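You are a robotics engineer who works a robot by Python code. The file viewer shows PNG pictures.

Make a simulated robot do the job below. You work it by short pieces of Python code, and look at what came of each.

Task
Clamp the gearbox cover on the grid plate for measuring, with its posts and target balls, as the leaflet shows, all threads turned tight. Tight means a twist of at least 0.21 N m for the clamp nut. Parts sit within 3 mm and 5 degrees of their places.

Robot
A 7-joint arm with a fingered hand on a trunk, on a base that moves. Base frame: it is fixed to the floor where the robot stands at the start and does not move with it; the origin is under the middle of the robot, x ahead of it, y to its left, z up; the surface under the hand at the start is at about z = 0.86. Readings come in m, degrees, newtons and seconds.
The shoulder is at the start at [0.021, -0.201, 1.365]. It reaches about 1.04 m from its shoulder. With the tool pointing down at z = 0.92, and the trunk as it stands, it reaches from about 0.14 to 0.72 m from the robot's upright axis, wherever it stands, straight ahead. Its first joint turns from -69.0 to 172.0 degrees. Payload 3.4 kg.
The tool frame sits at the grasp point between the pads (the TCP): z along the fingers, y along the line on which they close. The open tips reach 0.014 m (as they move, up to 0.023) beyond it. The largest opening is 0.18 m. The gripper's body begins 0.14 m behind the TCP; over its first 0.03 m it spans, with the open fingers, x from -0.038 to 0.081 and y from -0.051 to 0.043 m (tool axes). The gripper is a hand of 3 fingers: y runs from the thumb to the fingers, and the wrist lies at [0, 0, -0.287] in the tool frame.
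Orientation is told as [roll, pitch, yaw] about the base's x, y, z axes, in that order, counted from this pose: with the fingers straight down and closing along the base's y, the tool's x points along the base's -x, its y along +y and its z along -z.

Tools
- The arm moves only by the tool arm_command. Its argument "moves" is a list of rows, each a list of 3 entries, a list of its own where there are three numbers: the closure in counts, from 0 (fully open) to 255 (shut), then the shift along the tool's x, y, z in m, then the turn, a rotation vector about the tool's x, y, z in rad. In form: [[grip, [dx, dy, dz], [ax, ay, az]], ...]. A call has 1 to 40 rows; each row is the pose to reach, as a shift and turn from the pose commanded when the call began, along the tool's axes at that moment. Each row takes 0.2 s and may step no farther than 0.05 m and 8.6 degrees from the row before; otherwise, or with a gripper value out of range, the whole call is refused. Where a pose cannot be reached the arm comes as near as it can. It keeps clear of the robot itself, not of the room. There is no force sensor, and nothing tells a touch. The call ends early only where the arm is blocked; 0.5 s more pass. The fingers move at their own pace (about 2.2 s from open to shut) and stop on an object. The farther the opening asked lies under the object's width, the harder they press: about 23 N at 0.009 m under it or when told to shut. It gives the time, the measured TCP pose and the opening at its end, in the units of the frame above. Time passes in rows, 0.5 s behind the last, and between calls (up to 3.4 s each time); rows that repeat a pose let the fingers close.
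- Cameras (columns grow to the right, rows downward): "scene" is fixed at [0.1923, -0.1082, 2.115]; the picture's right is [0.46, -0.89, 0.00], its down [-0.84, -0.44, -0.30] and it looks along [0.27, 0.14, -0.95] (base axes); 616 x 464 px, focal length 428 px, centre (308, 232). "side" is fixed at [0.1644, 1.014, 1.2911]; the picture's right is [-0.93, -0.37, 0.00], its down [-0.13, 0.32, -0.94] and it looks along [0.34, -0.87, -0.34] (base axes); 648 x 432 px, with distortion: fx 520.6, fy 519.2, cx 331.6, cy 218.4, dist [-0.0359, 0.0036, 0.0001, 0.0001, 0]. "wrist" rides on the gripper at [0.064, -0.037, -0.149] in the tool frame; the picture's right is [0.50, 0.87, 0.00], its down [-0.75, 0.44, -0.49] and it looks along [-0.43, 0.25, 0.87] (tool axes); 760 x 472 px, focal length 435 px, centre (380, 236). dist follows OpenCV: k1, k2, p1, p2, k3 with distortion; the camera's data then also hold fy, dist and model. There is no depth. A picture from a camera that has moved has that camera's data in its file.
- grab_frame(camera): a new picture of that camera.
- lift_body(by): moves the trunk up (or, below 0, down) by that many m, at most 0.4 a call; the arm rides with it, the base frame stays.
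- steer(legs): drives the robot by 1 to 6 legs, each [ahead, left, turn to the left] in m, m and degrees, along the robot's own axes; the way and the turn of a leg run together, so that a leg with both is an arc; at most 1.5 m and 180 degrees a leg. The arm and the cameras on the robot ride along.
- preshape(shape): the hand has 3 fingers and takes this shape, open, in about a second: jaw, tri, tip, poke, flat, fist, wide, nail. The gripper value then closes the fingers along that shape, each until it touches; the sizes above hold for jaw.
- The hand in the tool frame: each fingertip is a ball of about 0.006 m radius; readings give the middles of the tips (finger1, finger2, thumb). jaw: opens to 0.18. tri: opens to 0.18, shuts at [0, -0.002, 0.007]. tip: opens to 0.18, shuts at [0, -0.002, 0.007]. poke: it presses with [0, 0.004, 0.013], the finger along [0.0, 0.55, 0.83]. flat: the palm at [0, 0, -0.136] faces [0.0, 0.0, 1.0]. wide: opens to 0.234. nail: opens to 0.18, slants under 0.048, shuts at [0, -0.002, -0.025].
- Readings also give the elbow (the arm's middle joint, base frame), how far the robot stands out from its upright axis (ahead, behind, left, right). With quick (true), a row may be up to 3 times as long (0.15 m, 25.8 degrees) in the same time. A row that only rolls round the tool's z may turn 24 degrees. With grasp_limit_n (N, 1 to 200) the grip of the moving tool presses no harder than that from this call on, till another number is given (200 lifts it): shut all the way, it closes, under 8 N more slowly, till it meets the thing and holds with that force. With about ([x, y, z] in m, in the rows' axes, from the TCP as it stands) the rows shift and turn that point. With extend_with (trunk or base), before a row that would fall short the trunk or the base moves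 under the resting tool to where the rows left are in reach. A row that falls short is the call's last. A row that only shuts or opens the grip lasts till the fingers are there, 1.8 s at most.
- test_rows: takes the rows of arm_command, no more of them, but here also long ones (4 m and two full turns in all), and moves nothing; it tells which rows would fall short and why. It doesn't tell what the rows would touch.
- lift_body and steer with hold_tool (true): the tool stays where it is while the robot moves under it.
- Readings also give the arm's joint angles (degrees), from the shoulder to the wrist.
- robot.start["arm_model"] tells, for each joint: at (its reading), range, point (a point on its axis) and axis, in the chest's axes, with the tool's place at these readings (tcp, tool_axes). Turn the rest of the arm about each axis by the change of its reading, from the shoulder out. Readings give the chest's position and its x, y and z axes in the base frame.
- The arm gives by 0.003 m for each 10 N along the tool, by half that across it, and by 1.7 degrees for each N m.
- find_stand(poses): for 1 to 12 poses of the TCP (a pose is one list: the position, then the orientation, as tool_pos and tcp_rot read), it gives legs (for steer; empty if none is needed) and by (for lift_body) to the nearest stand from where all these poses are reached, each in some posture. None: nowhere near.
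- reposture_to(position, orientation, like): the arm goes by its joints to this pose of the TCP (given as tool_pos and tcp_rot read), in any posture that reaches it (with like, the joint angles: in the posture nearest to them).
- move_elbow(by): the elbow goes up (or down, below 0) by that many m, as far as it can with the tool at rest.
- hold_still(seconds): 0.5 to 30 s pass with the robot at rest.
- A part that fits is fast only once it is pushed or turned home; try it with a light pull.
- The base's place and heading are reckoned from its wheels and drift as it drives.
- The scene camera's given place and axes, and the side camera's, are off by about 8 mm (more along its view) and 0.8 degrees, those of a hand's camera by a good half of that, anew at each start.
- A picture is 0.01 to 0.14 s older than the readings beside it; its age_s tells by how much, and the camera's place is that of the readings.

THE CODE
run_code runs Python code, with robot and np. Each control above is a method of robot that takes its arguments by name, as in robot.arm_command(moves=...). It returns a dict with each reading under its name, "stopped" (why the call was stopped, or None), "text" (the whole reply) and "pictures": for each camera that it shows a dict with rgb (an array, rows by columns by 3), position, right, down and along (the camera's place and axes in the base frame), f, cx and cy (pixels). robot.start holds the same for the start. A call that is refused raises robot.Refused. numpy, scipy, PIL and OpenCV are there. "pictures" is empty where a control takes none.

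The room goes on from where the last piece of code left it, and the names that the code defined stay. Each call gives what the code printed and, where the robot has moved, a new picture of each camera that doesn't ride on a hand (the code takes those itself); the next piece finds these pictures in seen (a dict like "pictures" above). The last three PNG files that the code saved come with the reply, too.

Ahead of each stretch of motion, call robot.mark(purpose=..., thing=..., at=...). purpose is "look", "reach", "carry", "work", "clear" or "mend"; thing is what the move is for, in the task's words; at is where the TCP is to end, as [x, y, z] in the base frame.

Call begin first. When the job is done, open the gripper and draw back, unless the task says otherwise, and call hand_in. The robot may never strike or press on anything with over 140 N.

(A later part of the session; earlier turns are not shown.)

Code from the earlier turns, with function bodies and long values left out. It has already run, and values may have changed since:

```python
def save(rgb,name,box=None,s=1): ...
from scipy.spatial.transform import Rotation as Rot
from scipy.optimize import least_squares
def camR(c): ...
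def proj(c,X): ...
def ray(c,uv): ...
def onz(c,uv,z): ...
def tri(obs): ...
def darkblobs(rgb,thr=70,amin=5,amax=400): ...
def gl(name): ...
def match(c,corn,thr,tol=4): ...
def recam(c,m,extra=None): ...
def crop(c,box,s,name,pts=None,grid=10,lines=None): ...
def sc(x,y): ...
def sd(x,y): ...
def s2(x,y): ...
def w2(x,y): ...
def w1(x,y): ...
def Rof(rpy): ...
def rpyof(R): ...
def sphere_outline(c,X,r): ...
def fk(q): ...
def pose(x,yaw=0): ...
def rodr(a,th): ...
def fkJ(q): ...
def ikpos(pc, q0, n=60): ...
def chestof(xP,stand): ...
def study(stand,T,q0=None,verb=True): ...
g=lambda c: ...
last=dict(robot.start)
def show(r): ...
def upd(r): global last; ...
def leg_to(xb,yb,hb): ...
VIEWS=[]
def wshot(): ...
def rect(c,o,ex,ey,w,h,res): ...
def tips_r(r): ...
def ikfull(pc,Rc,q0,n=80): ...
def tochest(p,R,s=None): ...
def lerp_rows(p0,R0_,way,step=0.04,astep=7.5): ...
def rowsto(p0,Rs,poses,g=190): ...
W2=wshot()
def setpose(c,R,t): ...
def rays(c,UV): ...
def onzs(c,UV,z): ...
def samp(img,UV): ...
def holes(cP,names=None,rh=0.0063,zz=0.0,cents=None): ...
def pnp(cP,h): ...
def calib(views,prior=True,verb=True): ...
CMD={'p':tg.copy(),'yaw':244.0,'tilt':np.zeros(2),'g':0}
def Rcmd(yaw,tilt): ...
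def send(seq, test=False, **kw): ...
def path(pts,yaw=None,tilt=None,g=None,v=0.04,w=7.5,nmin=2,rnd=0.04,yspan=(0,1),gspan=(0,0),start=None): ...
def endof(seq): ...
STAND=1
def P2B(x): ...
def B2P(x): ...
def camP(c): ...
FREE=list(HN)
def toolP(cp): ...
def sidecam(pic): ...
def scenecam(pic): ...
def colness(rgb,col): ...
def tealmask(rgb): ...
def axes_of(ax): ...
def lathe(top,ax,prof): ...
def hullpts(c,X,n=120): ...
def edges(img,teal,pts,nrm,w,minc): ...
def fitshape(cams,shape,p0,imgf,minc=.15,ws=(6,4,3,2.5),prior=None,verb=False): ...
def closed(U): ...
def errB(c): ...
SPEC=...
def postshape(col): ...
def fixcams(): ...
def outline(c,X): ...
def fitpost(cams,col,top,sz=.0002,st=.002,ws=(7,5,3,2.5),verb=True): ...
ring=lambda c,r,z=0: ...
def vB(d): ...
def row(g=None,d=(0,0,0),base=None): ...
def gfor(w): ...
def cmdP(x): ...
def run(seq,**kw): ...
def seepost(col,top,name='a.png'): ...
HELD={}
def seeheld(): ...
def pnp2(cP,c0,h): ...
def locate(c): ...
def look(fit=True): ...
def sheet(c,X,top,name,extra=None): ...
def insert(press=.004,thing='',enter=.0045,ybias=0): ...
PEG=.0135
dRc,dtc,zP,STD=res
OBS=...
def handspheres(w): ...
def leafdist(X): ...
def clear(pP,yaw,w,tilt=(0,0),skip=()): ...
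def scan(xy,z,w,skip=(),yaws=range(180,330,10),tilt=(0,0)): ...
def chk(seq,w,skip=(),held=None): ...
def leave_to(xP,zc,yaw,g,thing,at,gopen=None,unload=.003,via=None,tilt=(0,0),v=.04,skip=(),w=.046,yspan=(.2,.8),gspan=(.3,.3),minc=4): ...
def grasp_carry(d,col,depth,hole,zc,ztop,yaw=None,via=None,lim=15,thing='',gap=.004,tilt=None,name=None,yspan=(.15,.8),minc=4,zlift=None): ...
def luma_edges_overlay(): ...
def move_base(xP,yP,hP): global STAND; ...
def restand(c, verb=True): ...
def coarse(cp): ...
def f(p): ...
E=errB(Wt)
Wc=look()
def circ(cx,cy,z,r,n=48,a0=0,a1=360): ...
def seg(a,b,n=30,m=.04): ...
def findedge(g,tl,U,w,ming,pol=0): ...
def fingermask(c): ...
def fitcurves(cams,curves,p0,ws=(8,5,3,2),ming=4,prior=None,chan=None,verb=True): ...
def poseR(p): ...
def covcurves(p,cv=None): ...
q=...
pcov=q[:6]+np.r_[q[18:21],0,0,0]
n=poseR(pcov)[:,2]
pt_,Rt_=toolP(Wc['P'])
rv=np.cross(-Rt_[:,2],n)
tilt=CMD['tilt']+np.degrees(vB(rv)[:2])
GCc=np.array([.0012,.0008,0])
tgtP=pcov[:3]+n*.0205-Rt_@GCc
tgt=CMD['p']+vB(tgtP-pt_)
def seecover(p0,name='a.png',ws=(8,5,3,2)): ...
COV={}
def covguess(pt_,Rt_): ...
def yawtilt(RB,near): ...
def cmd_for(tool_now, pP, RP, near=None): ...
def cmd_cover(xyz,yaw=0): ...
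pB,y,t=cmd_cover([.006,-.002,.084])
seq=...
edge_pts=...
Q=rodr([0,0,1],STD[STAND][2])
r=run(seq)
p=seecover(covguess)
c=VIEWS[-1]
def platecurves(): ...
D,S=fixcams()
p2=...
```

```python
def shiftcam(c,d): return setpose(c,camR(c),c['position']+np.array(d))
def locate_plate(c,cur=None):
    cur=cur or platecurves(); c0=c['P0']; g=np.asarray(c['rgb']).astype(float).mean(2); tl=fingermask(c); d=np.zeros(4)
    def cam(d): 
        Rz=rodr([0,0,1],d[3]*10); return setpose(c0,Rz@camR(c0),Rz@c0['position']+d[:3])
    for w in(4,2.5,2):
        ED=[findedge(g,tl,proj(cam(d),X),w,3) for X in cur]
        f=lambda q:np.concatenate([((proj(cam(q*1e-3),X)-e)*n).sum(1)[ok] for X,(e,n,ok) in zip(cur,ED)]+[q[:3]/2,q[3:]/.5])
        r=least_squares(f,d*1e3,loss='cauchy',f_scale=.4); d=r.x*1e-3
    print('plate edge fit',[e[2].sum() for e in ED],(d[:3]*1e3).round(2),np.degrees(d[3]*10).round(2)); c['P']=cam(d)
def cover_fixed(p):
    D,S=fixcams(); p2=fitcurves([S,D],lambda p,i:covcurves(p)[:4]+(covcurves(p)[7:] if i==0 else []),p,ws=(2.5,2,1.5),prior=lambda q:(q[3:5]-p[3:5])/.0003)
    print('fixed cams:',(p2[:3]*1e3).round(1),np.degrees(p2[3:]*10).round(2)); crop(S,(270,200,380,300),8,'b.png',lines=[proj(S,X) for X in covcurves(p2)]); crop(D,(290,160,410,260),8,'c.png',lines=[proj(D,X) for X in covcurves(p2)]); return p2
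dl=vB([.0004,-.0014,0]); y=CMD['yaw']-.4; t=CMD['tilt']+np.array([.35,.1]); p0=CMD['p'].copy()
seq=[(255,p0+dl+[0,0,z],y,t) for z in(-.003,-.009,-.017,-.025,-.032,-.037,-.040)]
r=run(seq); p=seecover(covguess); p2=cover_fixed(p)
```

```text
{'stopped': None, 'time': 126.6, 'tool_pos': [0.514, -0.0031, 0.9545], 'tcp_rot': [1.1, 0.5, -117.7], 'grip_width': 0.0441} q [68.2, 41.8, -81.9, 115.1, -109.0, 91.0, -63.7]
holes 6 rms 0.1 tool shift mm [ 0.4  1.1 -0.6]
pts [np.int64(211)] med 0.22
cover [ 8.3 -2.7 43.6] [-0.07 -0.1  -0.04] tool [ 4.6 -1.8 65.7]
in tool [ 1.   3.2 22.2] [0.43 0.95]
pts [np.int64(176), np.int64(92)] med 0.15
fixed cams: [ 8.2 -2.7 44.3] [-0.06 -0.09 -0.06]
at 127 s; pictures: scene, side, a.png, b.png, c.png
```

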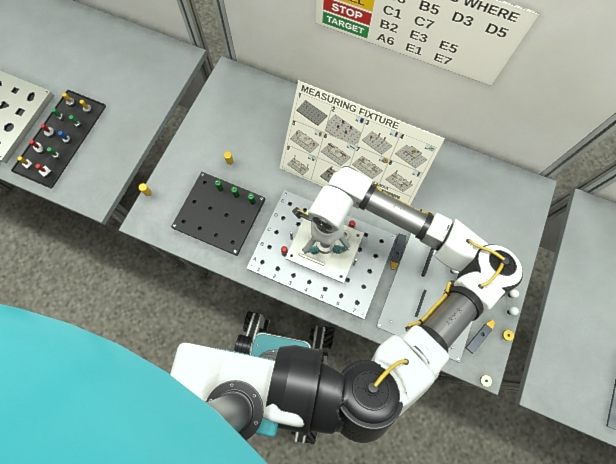

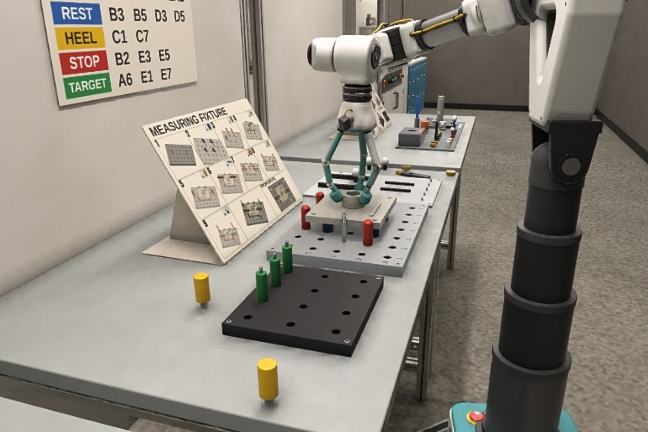

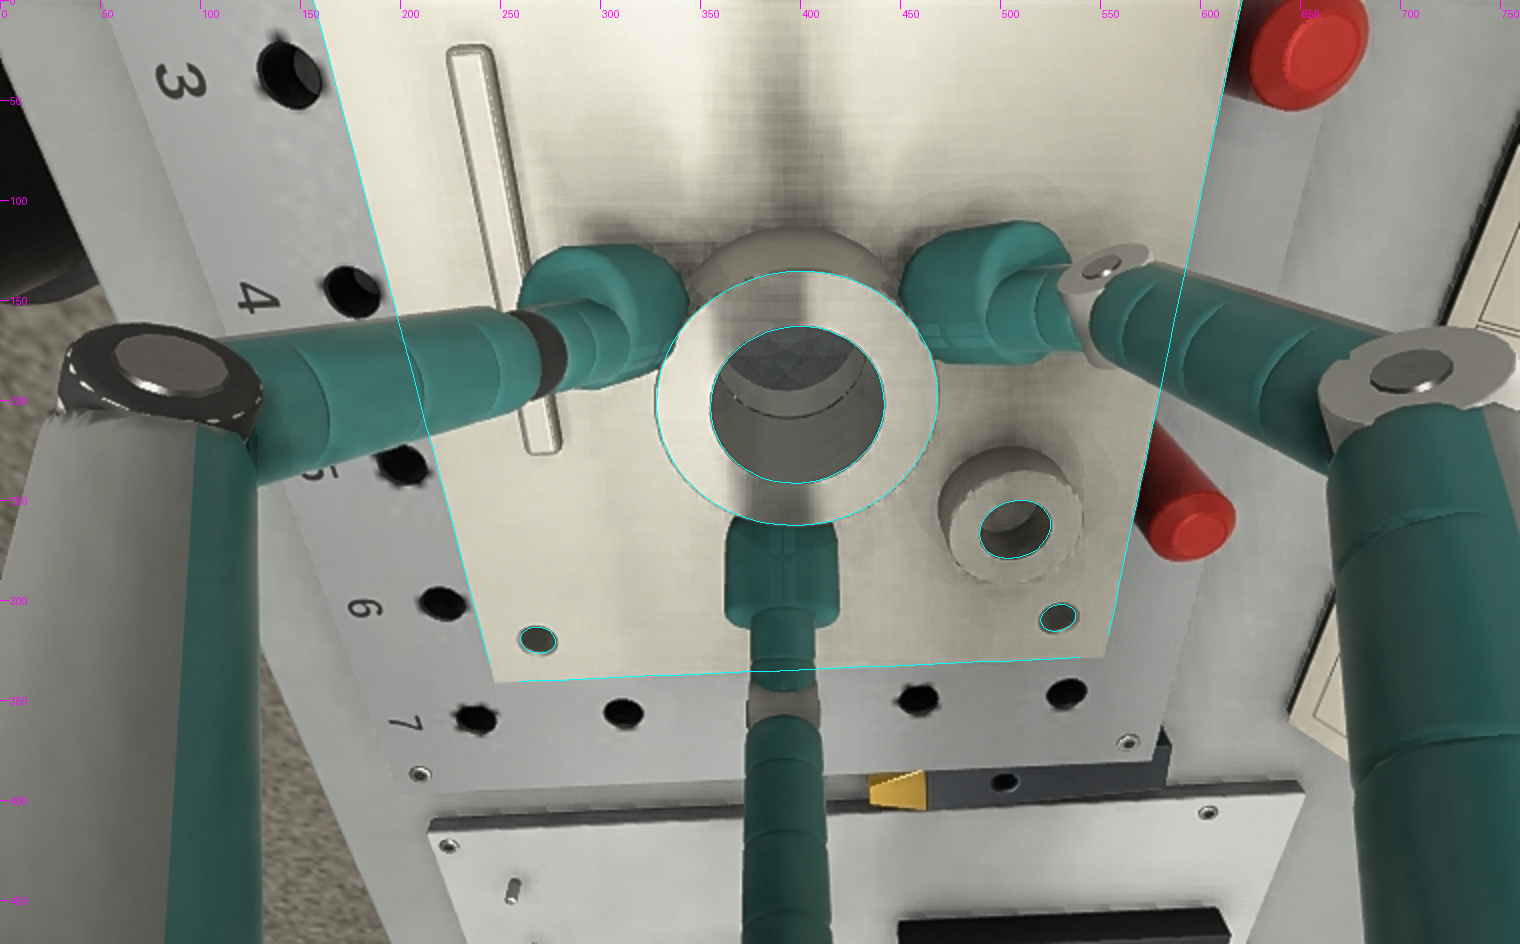

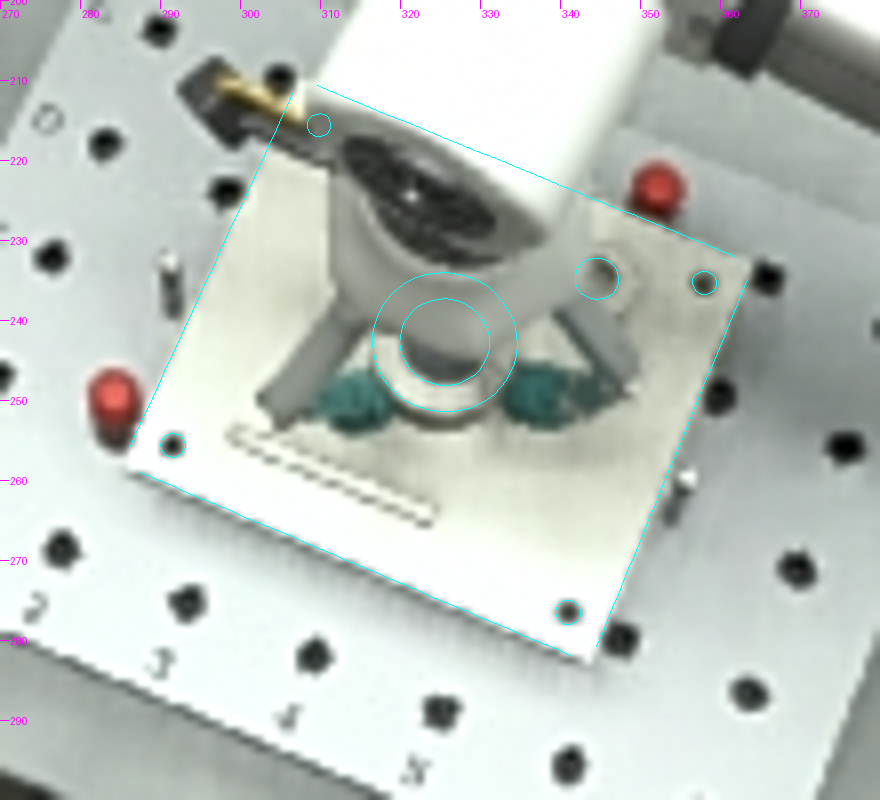

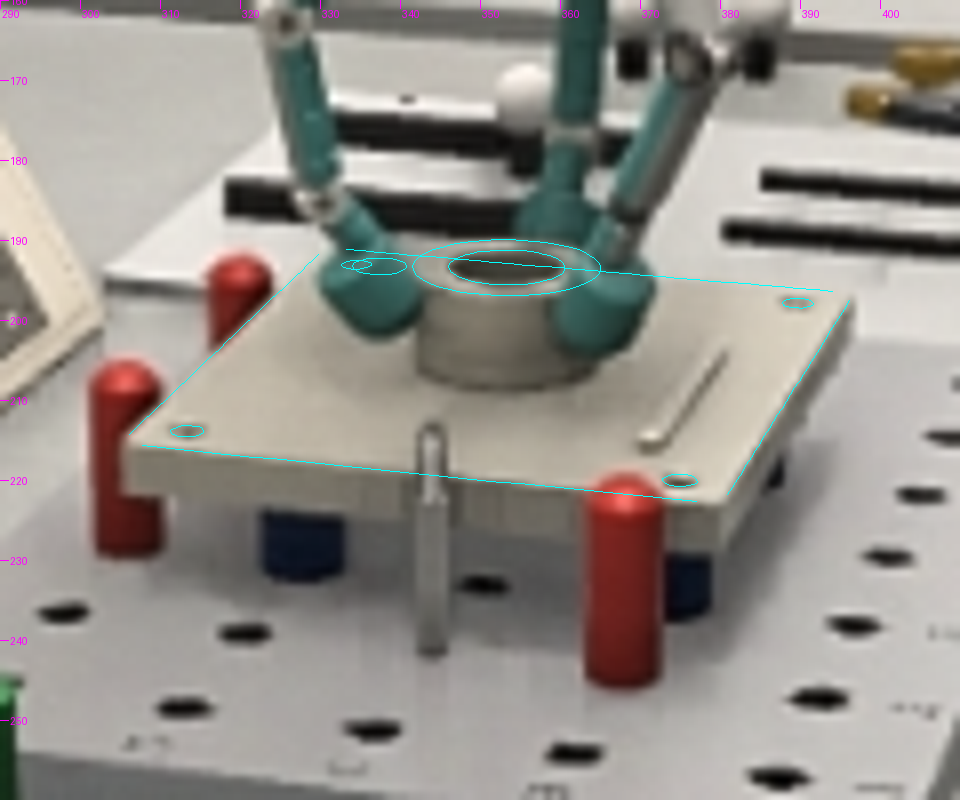

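```python
robot.mark(purpose='work',thing='gearbox cover against the stops',at=(CMD['p']+vB([.002,.0028,-.003])).round(3).tolist())
r=run([row(d=(.0012,.0018,-.0005)),row(d=(.0019,.0028,-.001)),row(d=(.002,.0029,-.0033))]); p=seecover(covguess); p2=cover_fixed(p)
```

```text
{'stopped': None, 'time': 127.4, 'tool_pos': [0.5147, 0.0003, 0.9553], 'tcp_rot': [1.0, 0.5, -117.7], 'grip_width': 0.0437} q [68.2, 41.5, -81.9, 114.5, -109.0, 90.9, -63.9]
holes 7 rms 0.135 tool shift mm [-0.3  0.4 -0.6]
pts [np.int64(210)] med 0.24
cover [ 9.7 -0.1 43.1] [-0.14 -0.    0.1 ] tool [ 6.2  0.7 65.1]
in tool [ 1.   3.1 22.1] [0.48 1.02]
pts [np.int64(177), np.int64(91)] med 0.14
fixed cams: [ 9.6 -0.3 44.3] [-0.12 -0.02  0.07]
at 127 s; pictures: scene, side, a.png, b.png, c.png
```

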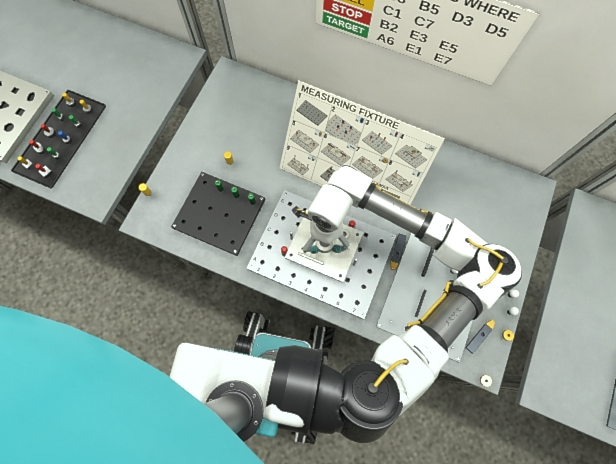

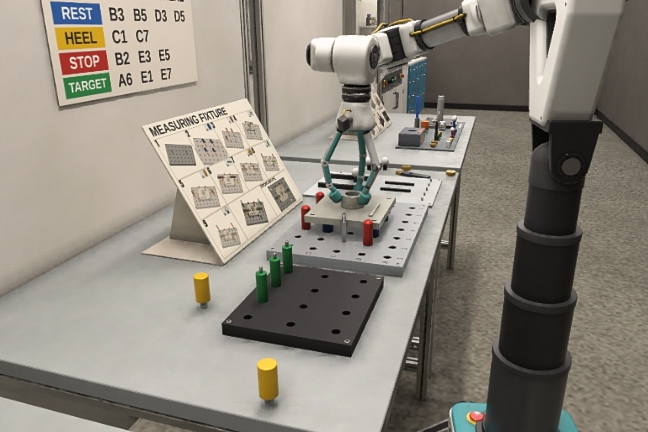

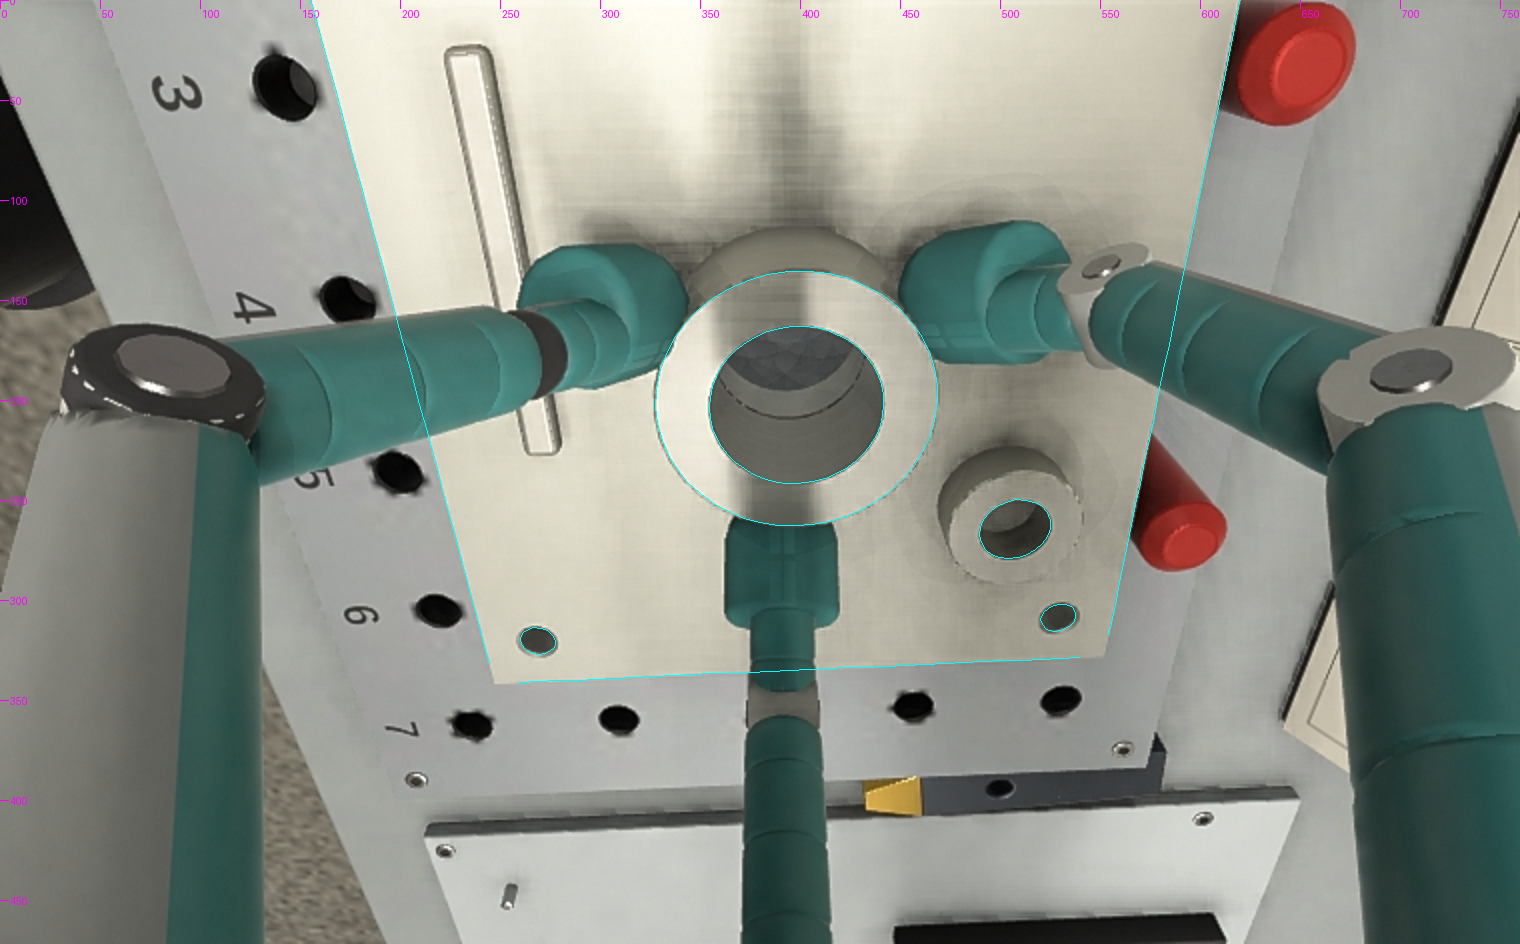

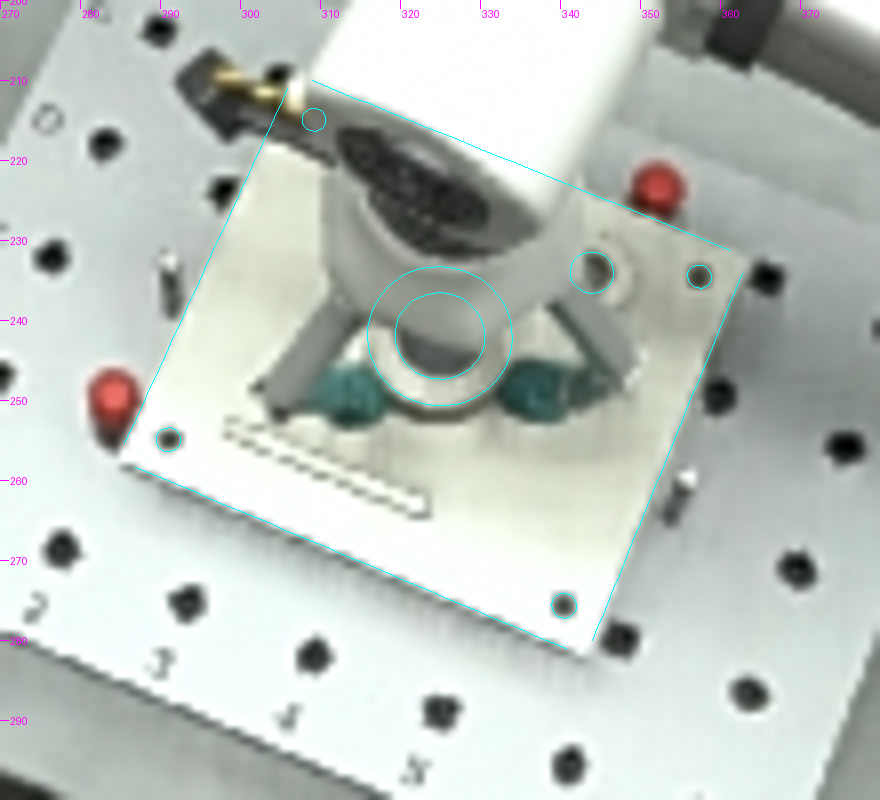

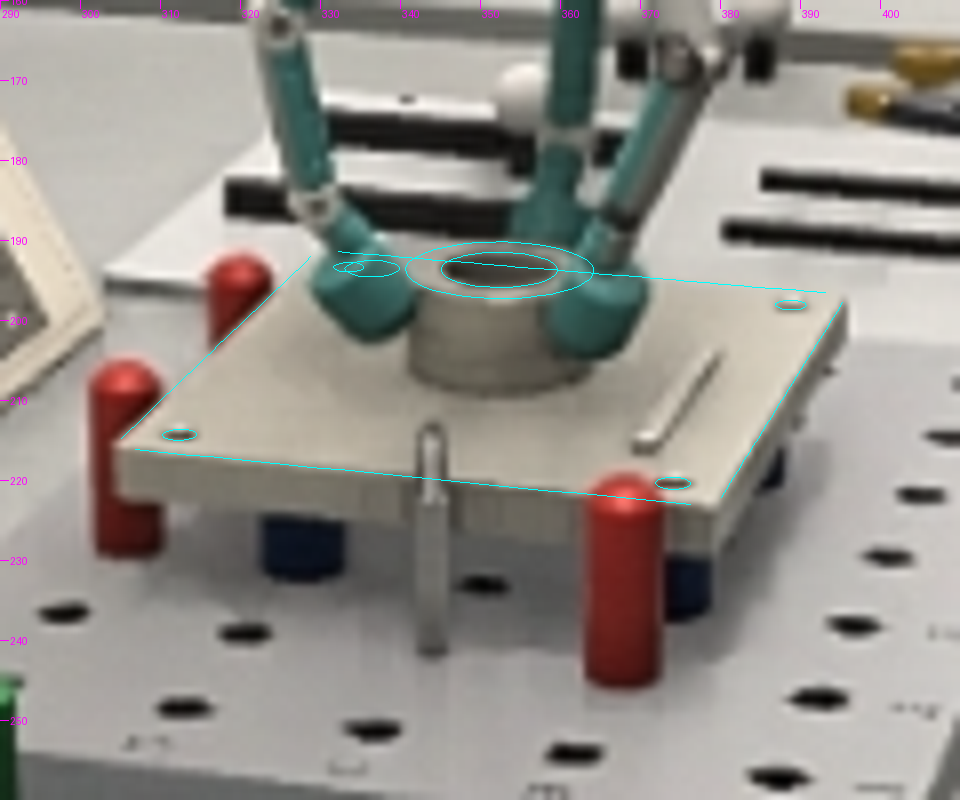

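```python
T2=dict(yel1=[-.039,.571,.027],yel1hi=[-.039,.571,.09],yel2=[.159,.386,.027],g1=[.059,.367,.04],ball2=[.102,-.556,.012],ball2hi=[.102,-.556,.08],nut1=[-.014,-.579,-.005],nut2=[-.157,-.553,-.005],strapA=[-.05,-.505,-.005],A6=[-.1,-.1,.04],A6hi=[-.1,-.1,.125],C6=[0,-.1,.07],C7=[0,-.15,.04])
def stand_for(sx,sy,h):
    R=rodr([0,0,1],np.radians(h)); b=np.array([sx,sy,0])-R@np.array([.0204,-.201,0]); return (round(b[0],3),round(b[1],3),h,0)
for s in(stand_for(-.35,-.03,28),stand_for(-.345,-.03,33)): study(s,T2)
```

```text
(np.float64(-0.462), np.float64(0.138), 28, 0)
   yel1 [ 76.  -8. -95.  41. -97.  78.] 0.0 marg 15.0 elb [ 0.38 -0.11 -0.09]
   yel1hi [ 83.  -7. -96.  46. -92.  81.] 0.0 marg 16.0 elb [ 0.39 -0.12 -0.05]
   yel2 [ 77.  17. -93.  47. -94.  77.] 0.0 marg 38.0 elb [ 0.39 -0.28 -0.08]
   g1 [ 79.  25. -96.  74. -97.  77.] 0.0 marg 38.0 elb [ 0.37 -0.33 -0.07]
   ball2 [ 19.  88. -83.  30. -30.  62.] 0.0 marg 28.0 elb [ 0.04 -0.58 -0.04]
   ball2hi [ 33.  96. -87.  37. -40.  66.] 0.0 marg 35.0 elb [ 0.02 -0.58  0.01]
   nut1 [  14.  100. -104.   58.   -1.   43.] 0.0 marg 43.0 elb [ 0.   -0.58  0.04]
   nut2 [  76.  127. -129.   73.  -61.   47.] 0.0 marg 18.0 elb [-0.19 -0.52  0.03]
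   strapA [  35.  110. -111.   77.  -28.   34.] 0.0 marg 36.0 elb [-0.05 -0.56  0.08]
   A6 [  39.  103.  -76.  131. -107.   56.] 0.0 marg 13.0 elb [-0.01 -0.58  0.05]
   A6hi [ 48. 111. -72. 136. -96.  65.] 0.0 marg 8.0 elb [-0.06 -0.56  0.09]
   C6 [ 48.  98. -73. 117. -97.  66.] 0.0 marg 27.0 elb [ 0.01 -0.58  0.02]
   C7 [ 42. 101. -75. 113. -95.  57.] 0.0 marg 31.0 elb [-0.01 -0.58  0.04]
(np.float64(-0.472), np.float64(0.127), 33, 0)
   yel1 [ 77.  -4. -94.  41. -96.  78.] 0.0 marg 19.0 elb [ 0.39 -0.14 -0.09]
   yel1hi [ 83.  -2. -95.  46. -91.  81.] 0.0 marg 21.0 elb [ 0.4  -0.15 -0.05]
   yel2 [ 77.  22. -92.  48. -94.  76.] 0.0 marg 39.0 elb [ 0.38 -0.31 -0.08]
   g1 [ 78.  30. -95.  75. -97.  77.] 0.0 marg 38.0 elb [ 0.36 -0.36 -0.07]
   ball2 [  7.  92. -89.  37.  -9.  56.] 0.0 marg 35.0 elb [ 0.02 -0.58 -0.01]
   ball2hi [  32.  100. -100.   41.  -26.   61.] 0.0 marg 39.0 elb [-0.01 -0.58  0.03]
   nut1 [  99.  117. -134.   48.  -68.   62.] 0.0 marg 13.0 elb [-0.13 -0.55 -0.04]
   nut2 [  82.  134. -129.   73.  -67.   50.] 0.0 marg 13.0 elb [-0.23 -0.49  0.02]
   strapA [  51.  115. -124.   76.  -35.   36.] 0.0 marg 23.0 elb [-0.1  -0.55  0.07]
   A6 [  37.  107.  -78.  131. -107.   52.] 0.0 marg 13.0 elb [-0.02 -0.57  0.07]
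   A6hi [ 47. 116. -74. 137. -95.  61.] 0.0 marg 7.0 elb [-0.08 -0.55  0.11]
   C6 [ 45. 103. -74. 118. -95.  61.] 0.0 marg 26.0 elb [-0.01 -0.58  0.05]
   C7 [ 40. 106. -77. 113. -92.  52.] 0.0 marg 31.0 elb [-0.02 -0.57  0.07]
at 127 s; pictures: none, as the robot has not moved
```

```python
OBS['boss']=(.01,0,.026,.072); OBS['sboss']=(.058,-.04,.015,.056)
for k in('B3','B5','D3','D5'): OBS.pop(k,None)
_clear=clear
def clear(pP,yaw,w,tilt=(0,0),skip=()):
    k,dd=_clear(pP,yaw,w,tilt,skip)
    if 'cover' not in skip:
        R=rodr([0,0,1],STD[STAND][2]).T@Rcmd(yaw,tilt); S=handspheres(w); X=np.array(pP)+S[:,:3]@R.T
        q=np.maximum(np.abs(X-[.01,0,.037])-[.08,.09,.007],0); d2=round((np.linalg.norm(q,axis=1)-S[:,3]).min()*1e3,1)
        if d2<dd: return 'cover',d2
    return k,dd
pre=[row(d=(0,0,.0015)),(150,*row(d=(0,0,.0015))[1:])]
seq=path([CMD['p']+[0,0,.055]],start=endof(pre),tilt=(0,0),nmin=4,yspan=(.4,1))
robot.mark(purpose='clear',thing='gearbox cover',at=seq[-1][1].round(3).tolist()); run(pre+seq)
c=look(); p=fitcurves([c['P']],lambda p,i:covcurves(p),np.r_[.0097,0,.0435,0,0,0]); print('cover',(p[:3]*1e3).round(1),np.degrees(p[3:]*10).round(2))
robot.mark(purpose='reach',thing='heel post (yellow)',at=P2B([-.039,.571,.027]).round(3).tolist())
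r=move_base(-.452,.128,27.)
c=wshot(); c['stand']=STAND; c['cmd']=dict(CMD); restand(c)
cp=c.get('P',camP(c)); crop(cp,(0,0,760,472),2,'a.png',grid=50,pts=proj(cp,np.array([gl(k) for k in FREE]))); print(toolP(cp)[0])
```

```text
{'stopped': None, 'time': 130.2, 'tool_pos': [0.5165, -0.0, 1.0062], 'tcp_rot': [0.3, 0.2, -117.7], 'grip_width': 0.0737} q [72.1, 41.8, -78.7, 115.7, -102.9, 95.0, -63.7]
holes 7 rms 0.135 tool shift mm [-0.3  2.6 -0.9]
pts [np.int64(223)] med 0.23
cover [ 9.7 -0.1 43. ] [-0.12 -0.01  0.14]
leg [-8.000e-03  1.330e-01  1.496e+01]
{'stopped': None, 'time': 132.2, 'tool_pos': [0.4333, 0.2248, 1.0056], 'tcp_rot': [0.2, 0.1, -102.1], 'grip_width': 0.0737} q [72.2, 41.7, -78.7, 115.6, -102.9, 95.1, -63.6]
[0.0544, 0.0913, 32.1]
stand 12 [0.5109 0.004 ] 5.12 rms 0.15
holes 12 rms 0.1 tool shift mm [-0.2  0.   0.5]
[-0.05632423  0.22607722  0.11835618]
at 132 s; pictures: scene, side, a.png
```

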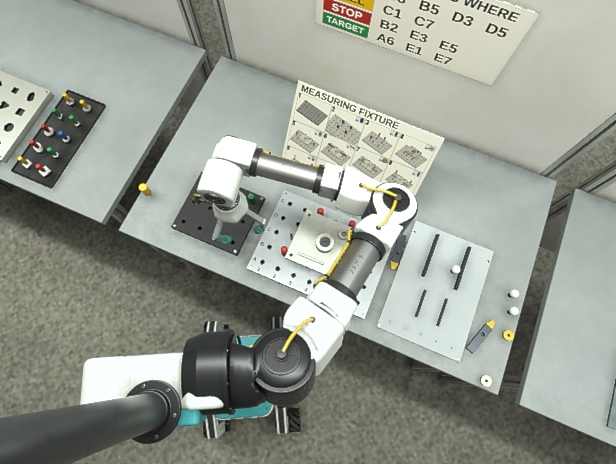

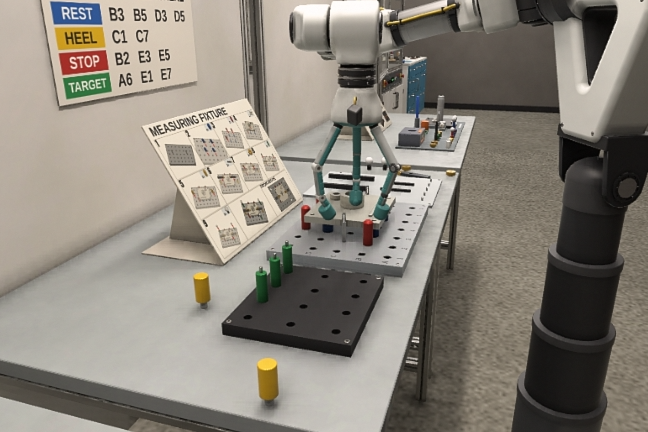

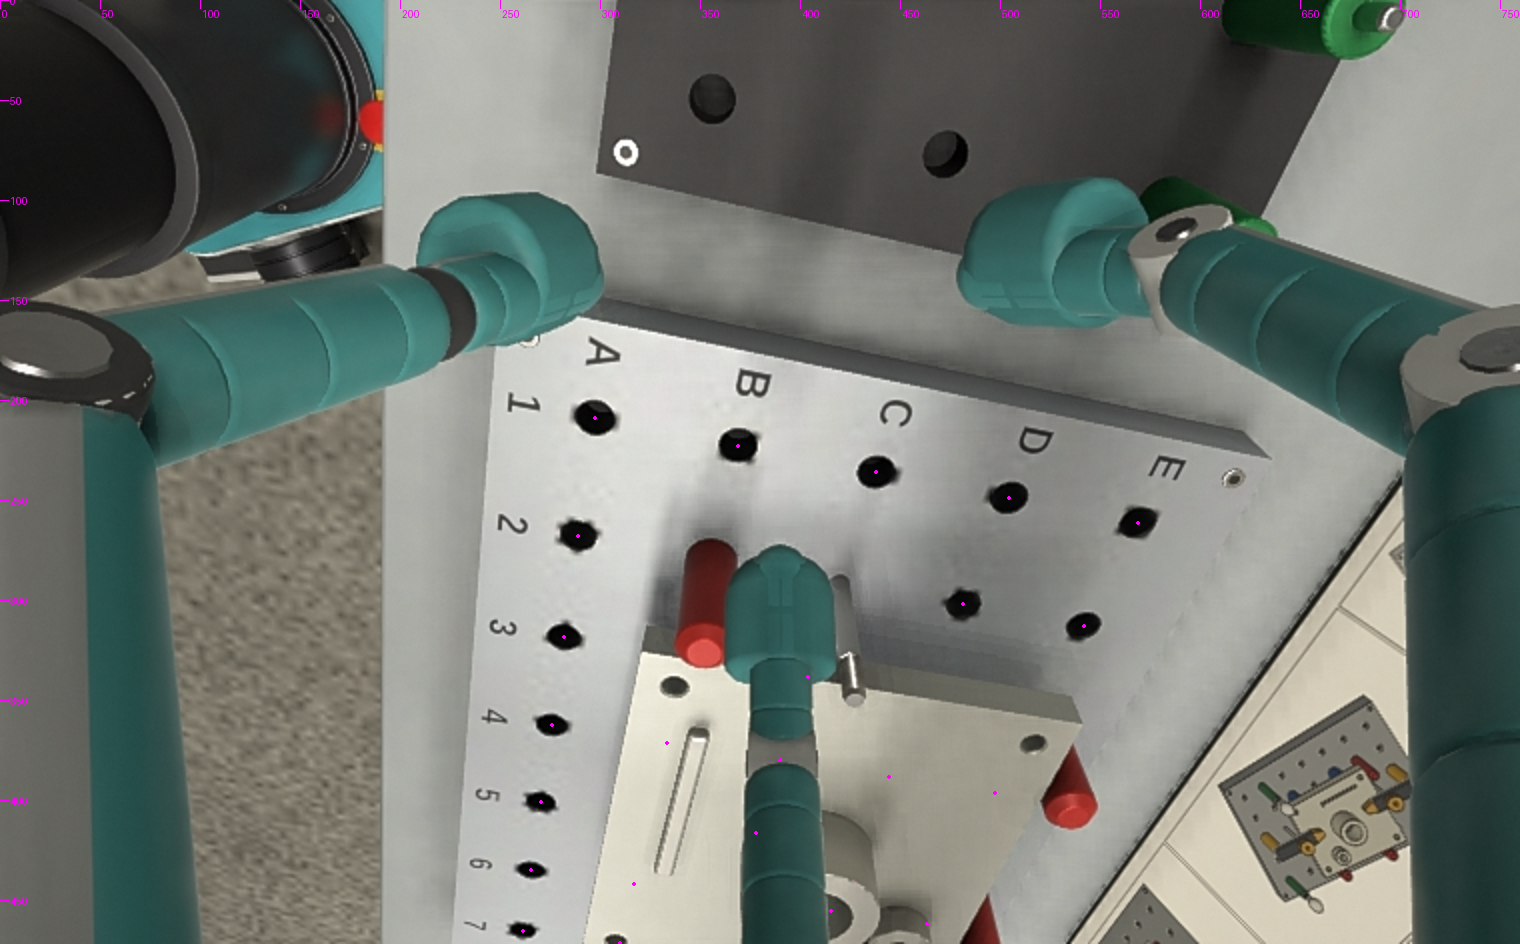

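```python
for k in('B4','C3','C4','C5','D4'): FREE.remove(k)
E=errB(VIEWS[-1]); print(E)
for nm,xy,z,sk in(('C1',(0,.15),.033,()),('C7',(0,-.15),.033,())):
    print(nm); scan(xy,z,.044,sk,yaws=range(170,330,10))
GC=np.array([.0015,.0009,0])
def offs(yaw): return -(rodr([0,0,1],STD[STAND][2]).T@Rcmd(yaw,(0,0))@GC)
o=offs(262); xP=[-.0394+o[0],.571+o[1],.038]
seq=path([cmdP([xP[0],xP[1]-.01,.09]),cmdP(xP)],yaw=262,g=190,rnd=.035); print(chk(seq,.046),send(seq,test=True))
run(seq); d=seepost('yel',[-.0394,.571,.0375])
```

```text
[-0.00250696  0.00088109 -0.00097104]
C1
170:B2 18 180:B2 10 190:B2 4 200:B2 2 210:B2 4 220:stud2 5 230:stud2 -1 240:stud2 -8 250:stud2 -8 260:stud2 -2 270:stud2 5 280:stud2 12 290:B2 18 300:B2 10 310:B2 4 320:B2 2
C7
170:stud6 -1 180:stud6 -8 190:stud6 -8 200:stud6 -2 210:stud6 5 220:stud6 12 230:cover 19 240:cover 24 250:cover 24 260:cover 19 270:stud6 12 280:stud6 5 290:stud6 -1 300:stud6 -8 310:stud6 -8 320:stud6 -2
('yel1', 8.5, 11) every row is in reach
{'stopped': None, 'time': 135.2, 'tool_pos': [0.4214, 0.5697, 0.9261], 'tcp_rot': [0.1, -0.1, -97.8], 'grip_width': 0.045} q [73.7, -12.1, -82.7, 40.1, -109.0, 84.5, -88.0]
no holes
edge pts [120] med res 0.09
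top [-39.02 572.24  37.5 ] lean deg [-0.11 -0.46] peg [-38.91 572.7  -18.5 ] dr -0.39
tool [-37.5 571.7  38. ] post top - tool [-2.68 -0.67 -0.51]
at 135 s; pictures: scene, side, a.png
```

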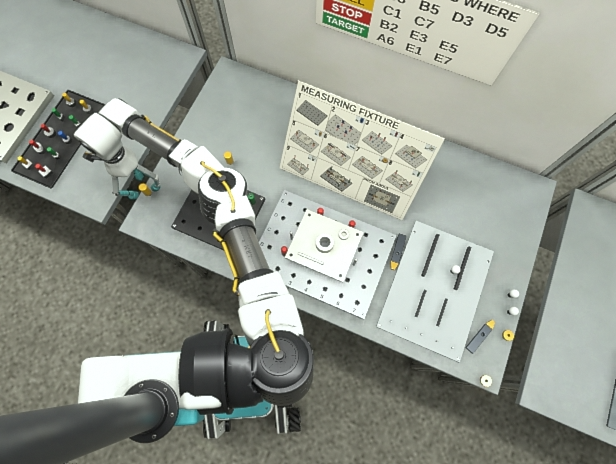

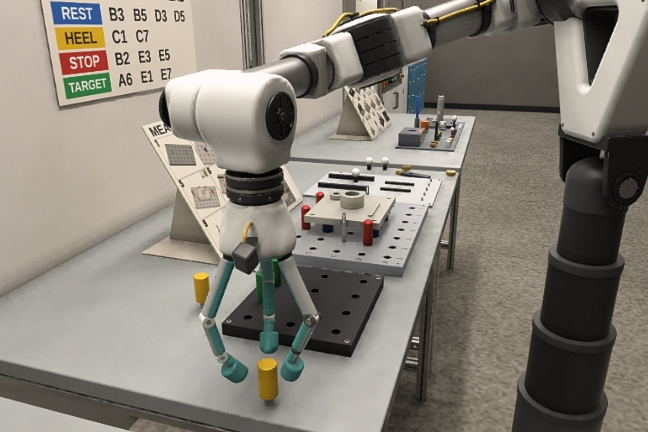

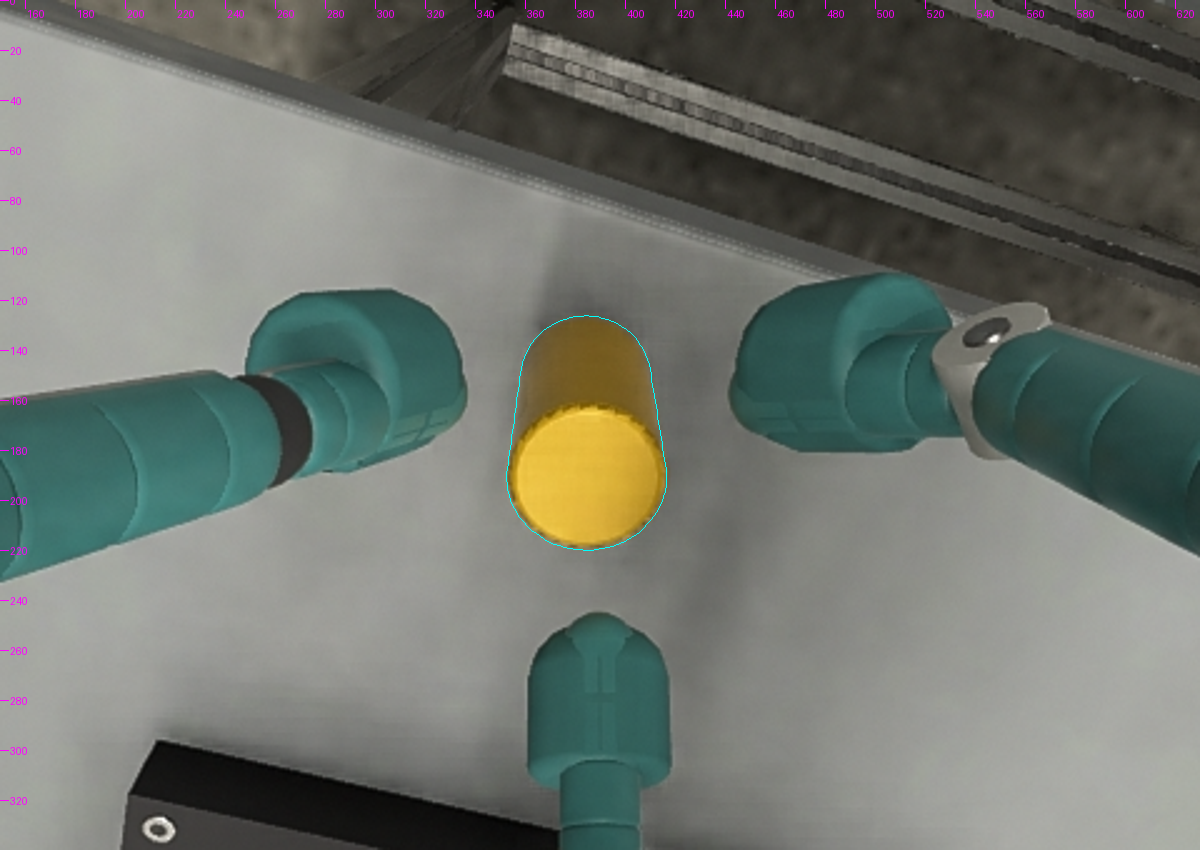

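```python
d[0]*=.85
off=grasp_carry(d,'yel',.011,'C1',.078,.0375,yaw=287,thing='heel post',name='yel1',zlift=.07,via=[[-.025,.26,.078]])
```

```text
clearance ('stud2', 17.1, 18)
{'stopped': None, 'time': 137.5, 'tool_pos': [0.4178, 0.5684, 0.9143], 'tcp_rot': [0.1, 0.0, -97.8], 'grip_width': 0.0178} q [72.7, -12.0, -83.2, 40.4, -109.4, 83.6, -87.6]
Traceback (most recent call last):
  File "code66", line 3, in <module>
    off=grasp_carry(d,'yel',.011,'C1',.078,.0375,yaw=287,thing='heel post',name='yel1',zlift=.07,via=[[-.025,.26,.078]])
  File "code42", line 39, in grasp_carry
    if not (2*SPEC[col]['r']-.006<w<2*SPEC[col]['r']+.002): raise RuntimeError('width %s'%w)
                                                            ^^^^^^^^^^^^^^^^^^^^^^^^^^^^^^^^
RuntimeError: width 0.0178
at 138 s; pictures: scene, side
```

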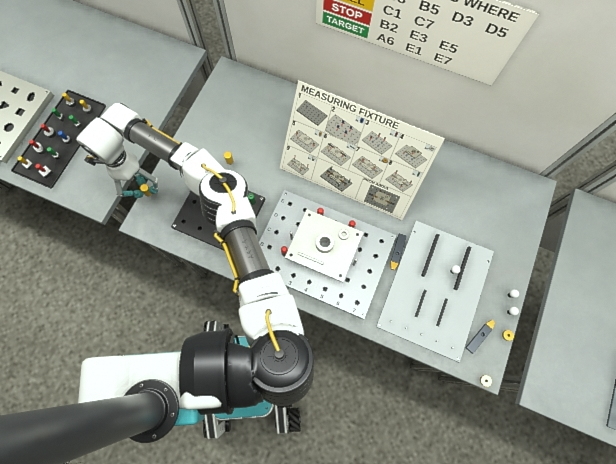

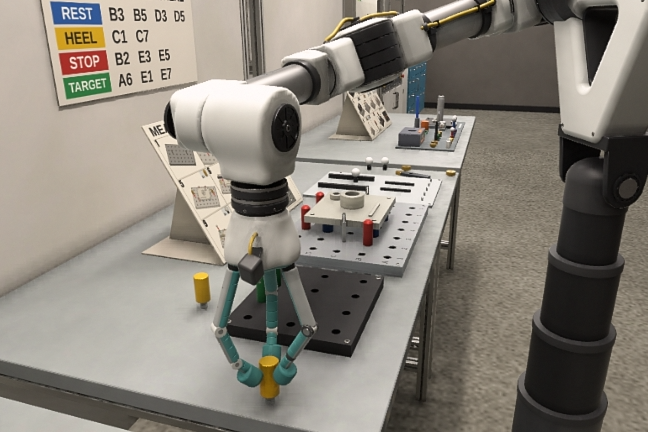

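```python
print(tips_r(last))
c=look(); pt_,Rt_=toolP(c['P']); p,ax,peg=fitpost([c['P']],'yel',pt_+Rt_@(GC+[0,0,-.0115])); print(pt_,(Rt_.T@(p[:3]-pt_)*1e3).round(1))
sheet(c,postshape('yel')(p),p[:3],'a.png')
```

```text
[[0.0127, 0.0064, 0.0066], [-0.0157, 0.01, 0.0069], [0.0002, -0.0126, 0.0064]]
no holes
edge pts [57] med res 0.07
top [-40.18 567.52  37.4 ] lean deg [ 0.67 -4.15] peg [-40.83 571.58 -18.45] dr -0.32
[-0.04264124  0.57052024  0.02589174] [ -2.4   3.1 -11.5]
at 138 s; pictures: a.png
```

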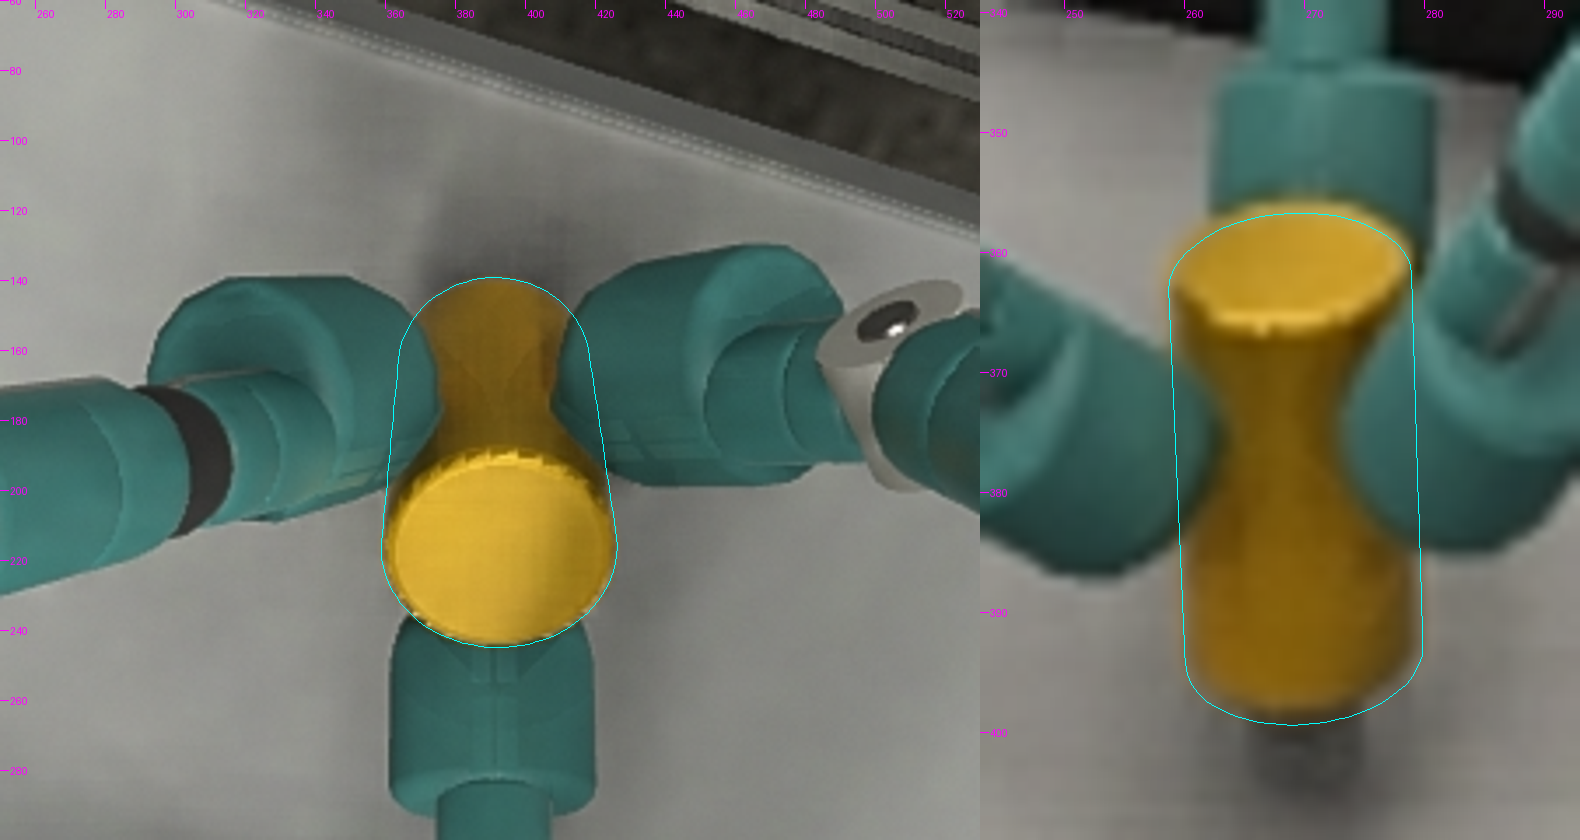

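```python
def carry_post(col,depth,hole,zc,yaw=None,via=None,thing='',gap=.004,yspan=(.15,.8),zlift=None,minc=4):
    c=VIEWS[-1]; pt_,Rt_=toolP(c['P']); h=gl(hole)
    p,ax,peg=fitpost([c['P']],col,pt_+Rt_@(GC+[0,0,-depth])); peg=p[:3]-ax*(SPEC[col]['h']+PEG)
    pin=Rt_.T@(peg-pt_); print('depth',round(depth*1e3,1),'peg in tool',(pin*1e3).round(1))
    HELD.update(col=col,depth=depth,hole=hole); zseat=SPEC[col]['h']-depth
    Rn=Rcmd(CMD['yaw'] if yaw is None else yaw,CMD['tilt']); o=-(Rn@pin); o[2]=0
    a=CMD['p'].copy(); a[2]=cmdP([0,0,zlift or zc])[2]
    seq=path([a]+[cmdP(v) for v in (via or [])]+[cmdP(h+[0,0,zc])+o,cmdP(h+[0,0,zseat+PEG+gap])+o],yaw=yaw,yspan=yspan,rnd=.035)
    cl=chk(seq,2*SPEC[col]['r'],held=(SPEC[col]['r'],zseat+PEG)); print('clearance',cl)
    if cl[1]<minc: raise RuntimeError('too close')
    robot.mark(purpose='carry',thing=thing+' to '+hole,at=P2B(h+[0,0,zseat]).round(3).tolist())
    run(seq); return seeheld()
def grasp_post(d,col,depth,ztop,name=None,lim=15):
    if name: OBS.pop(name,None)
    l=vB([d[0],d[1],0]); dz=d[2]-depth
    seq=[(CMD['g'],CMD['p']+l*f+[0,0,dz*k],CMD['yaw'],CMD['tilt']) for f,k in((.8,.35),(1,.8),(1,1))]; seq+=[(255,*seq[-1][1:])]
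    r=run(seq,grasp_limit_n=lim); w=r['grip_width']
    if not (2*SPEC[col]['r']-.008<w<2*SPEC[col]['r']+.002): raise RuntimeError('width %s'%w)
    c=look(); pt_,Rt_=toolP(c['P'])
    return ztop-pt_[2] if len(c['h'])>=4 else (ztop-pt_[2]+depth)/2+.0007
off=carry_post('yel',.0122,'C1',.078,yaw=287,thing='heel post',zlift=.07,via=[[-.025,.26,.078]])
```

```text
edge pts [57] med res 0.07
top [-40.32 567.91  38.1 ] lean deg [ 0.6  -3.98] peg [-40.9  571.79 -17.76] dr -0.37
depth 12.2 peg in tool [ 1.7  1.2 45.2]
clearance ('stud2', 15.0, 14)
{'stopped': None, 'time': 141.3, 'tool_pos': [0.4953, 0.1495, 0.9374], 'tcp_rot': [0.3, -0.1, -72.7], 'grip_width': 0.0188} q [68.9, 55.0, -84.8, 113.3, -106.6, 83.8, -106.4]
holes 6 rms 0.1 tool shift mm [ 1.2 -0.6 -0.1]
edge pts [57] med res 0.13
top [  2.52 143.85  61.04] lean deg [ 2.37 -3.43] peg [  0.2  147.2    5.19] dr -0.39
tool [ -1.1 145.2  48.8] top in tool [ -2.13   3.31 -12.19] hole-peg [-0.14  2.71 -3.69]
at 141 s; pictures: scene, side, a.png
```

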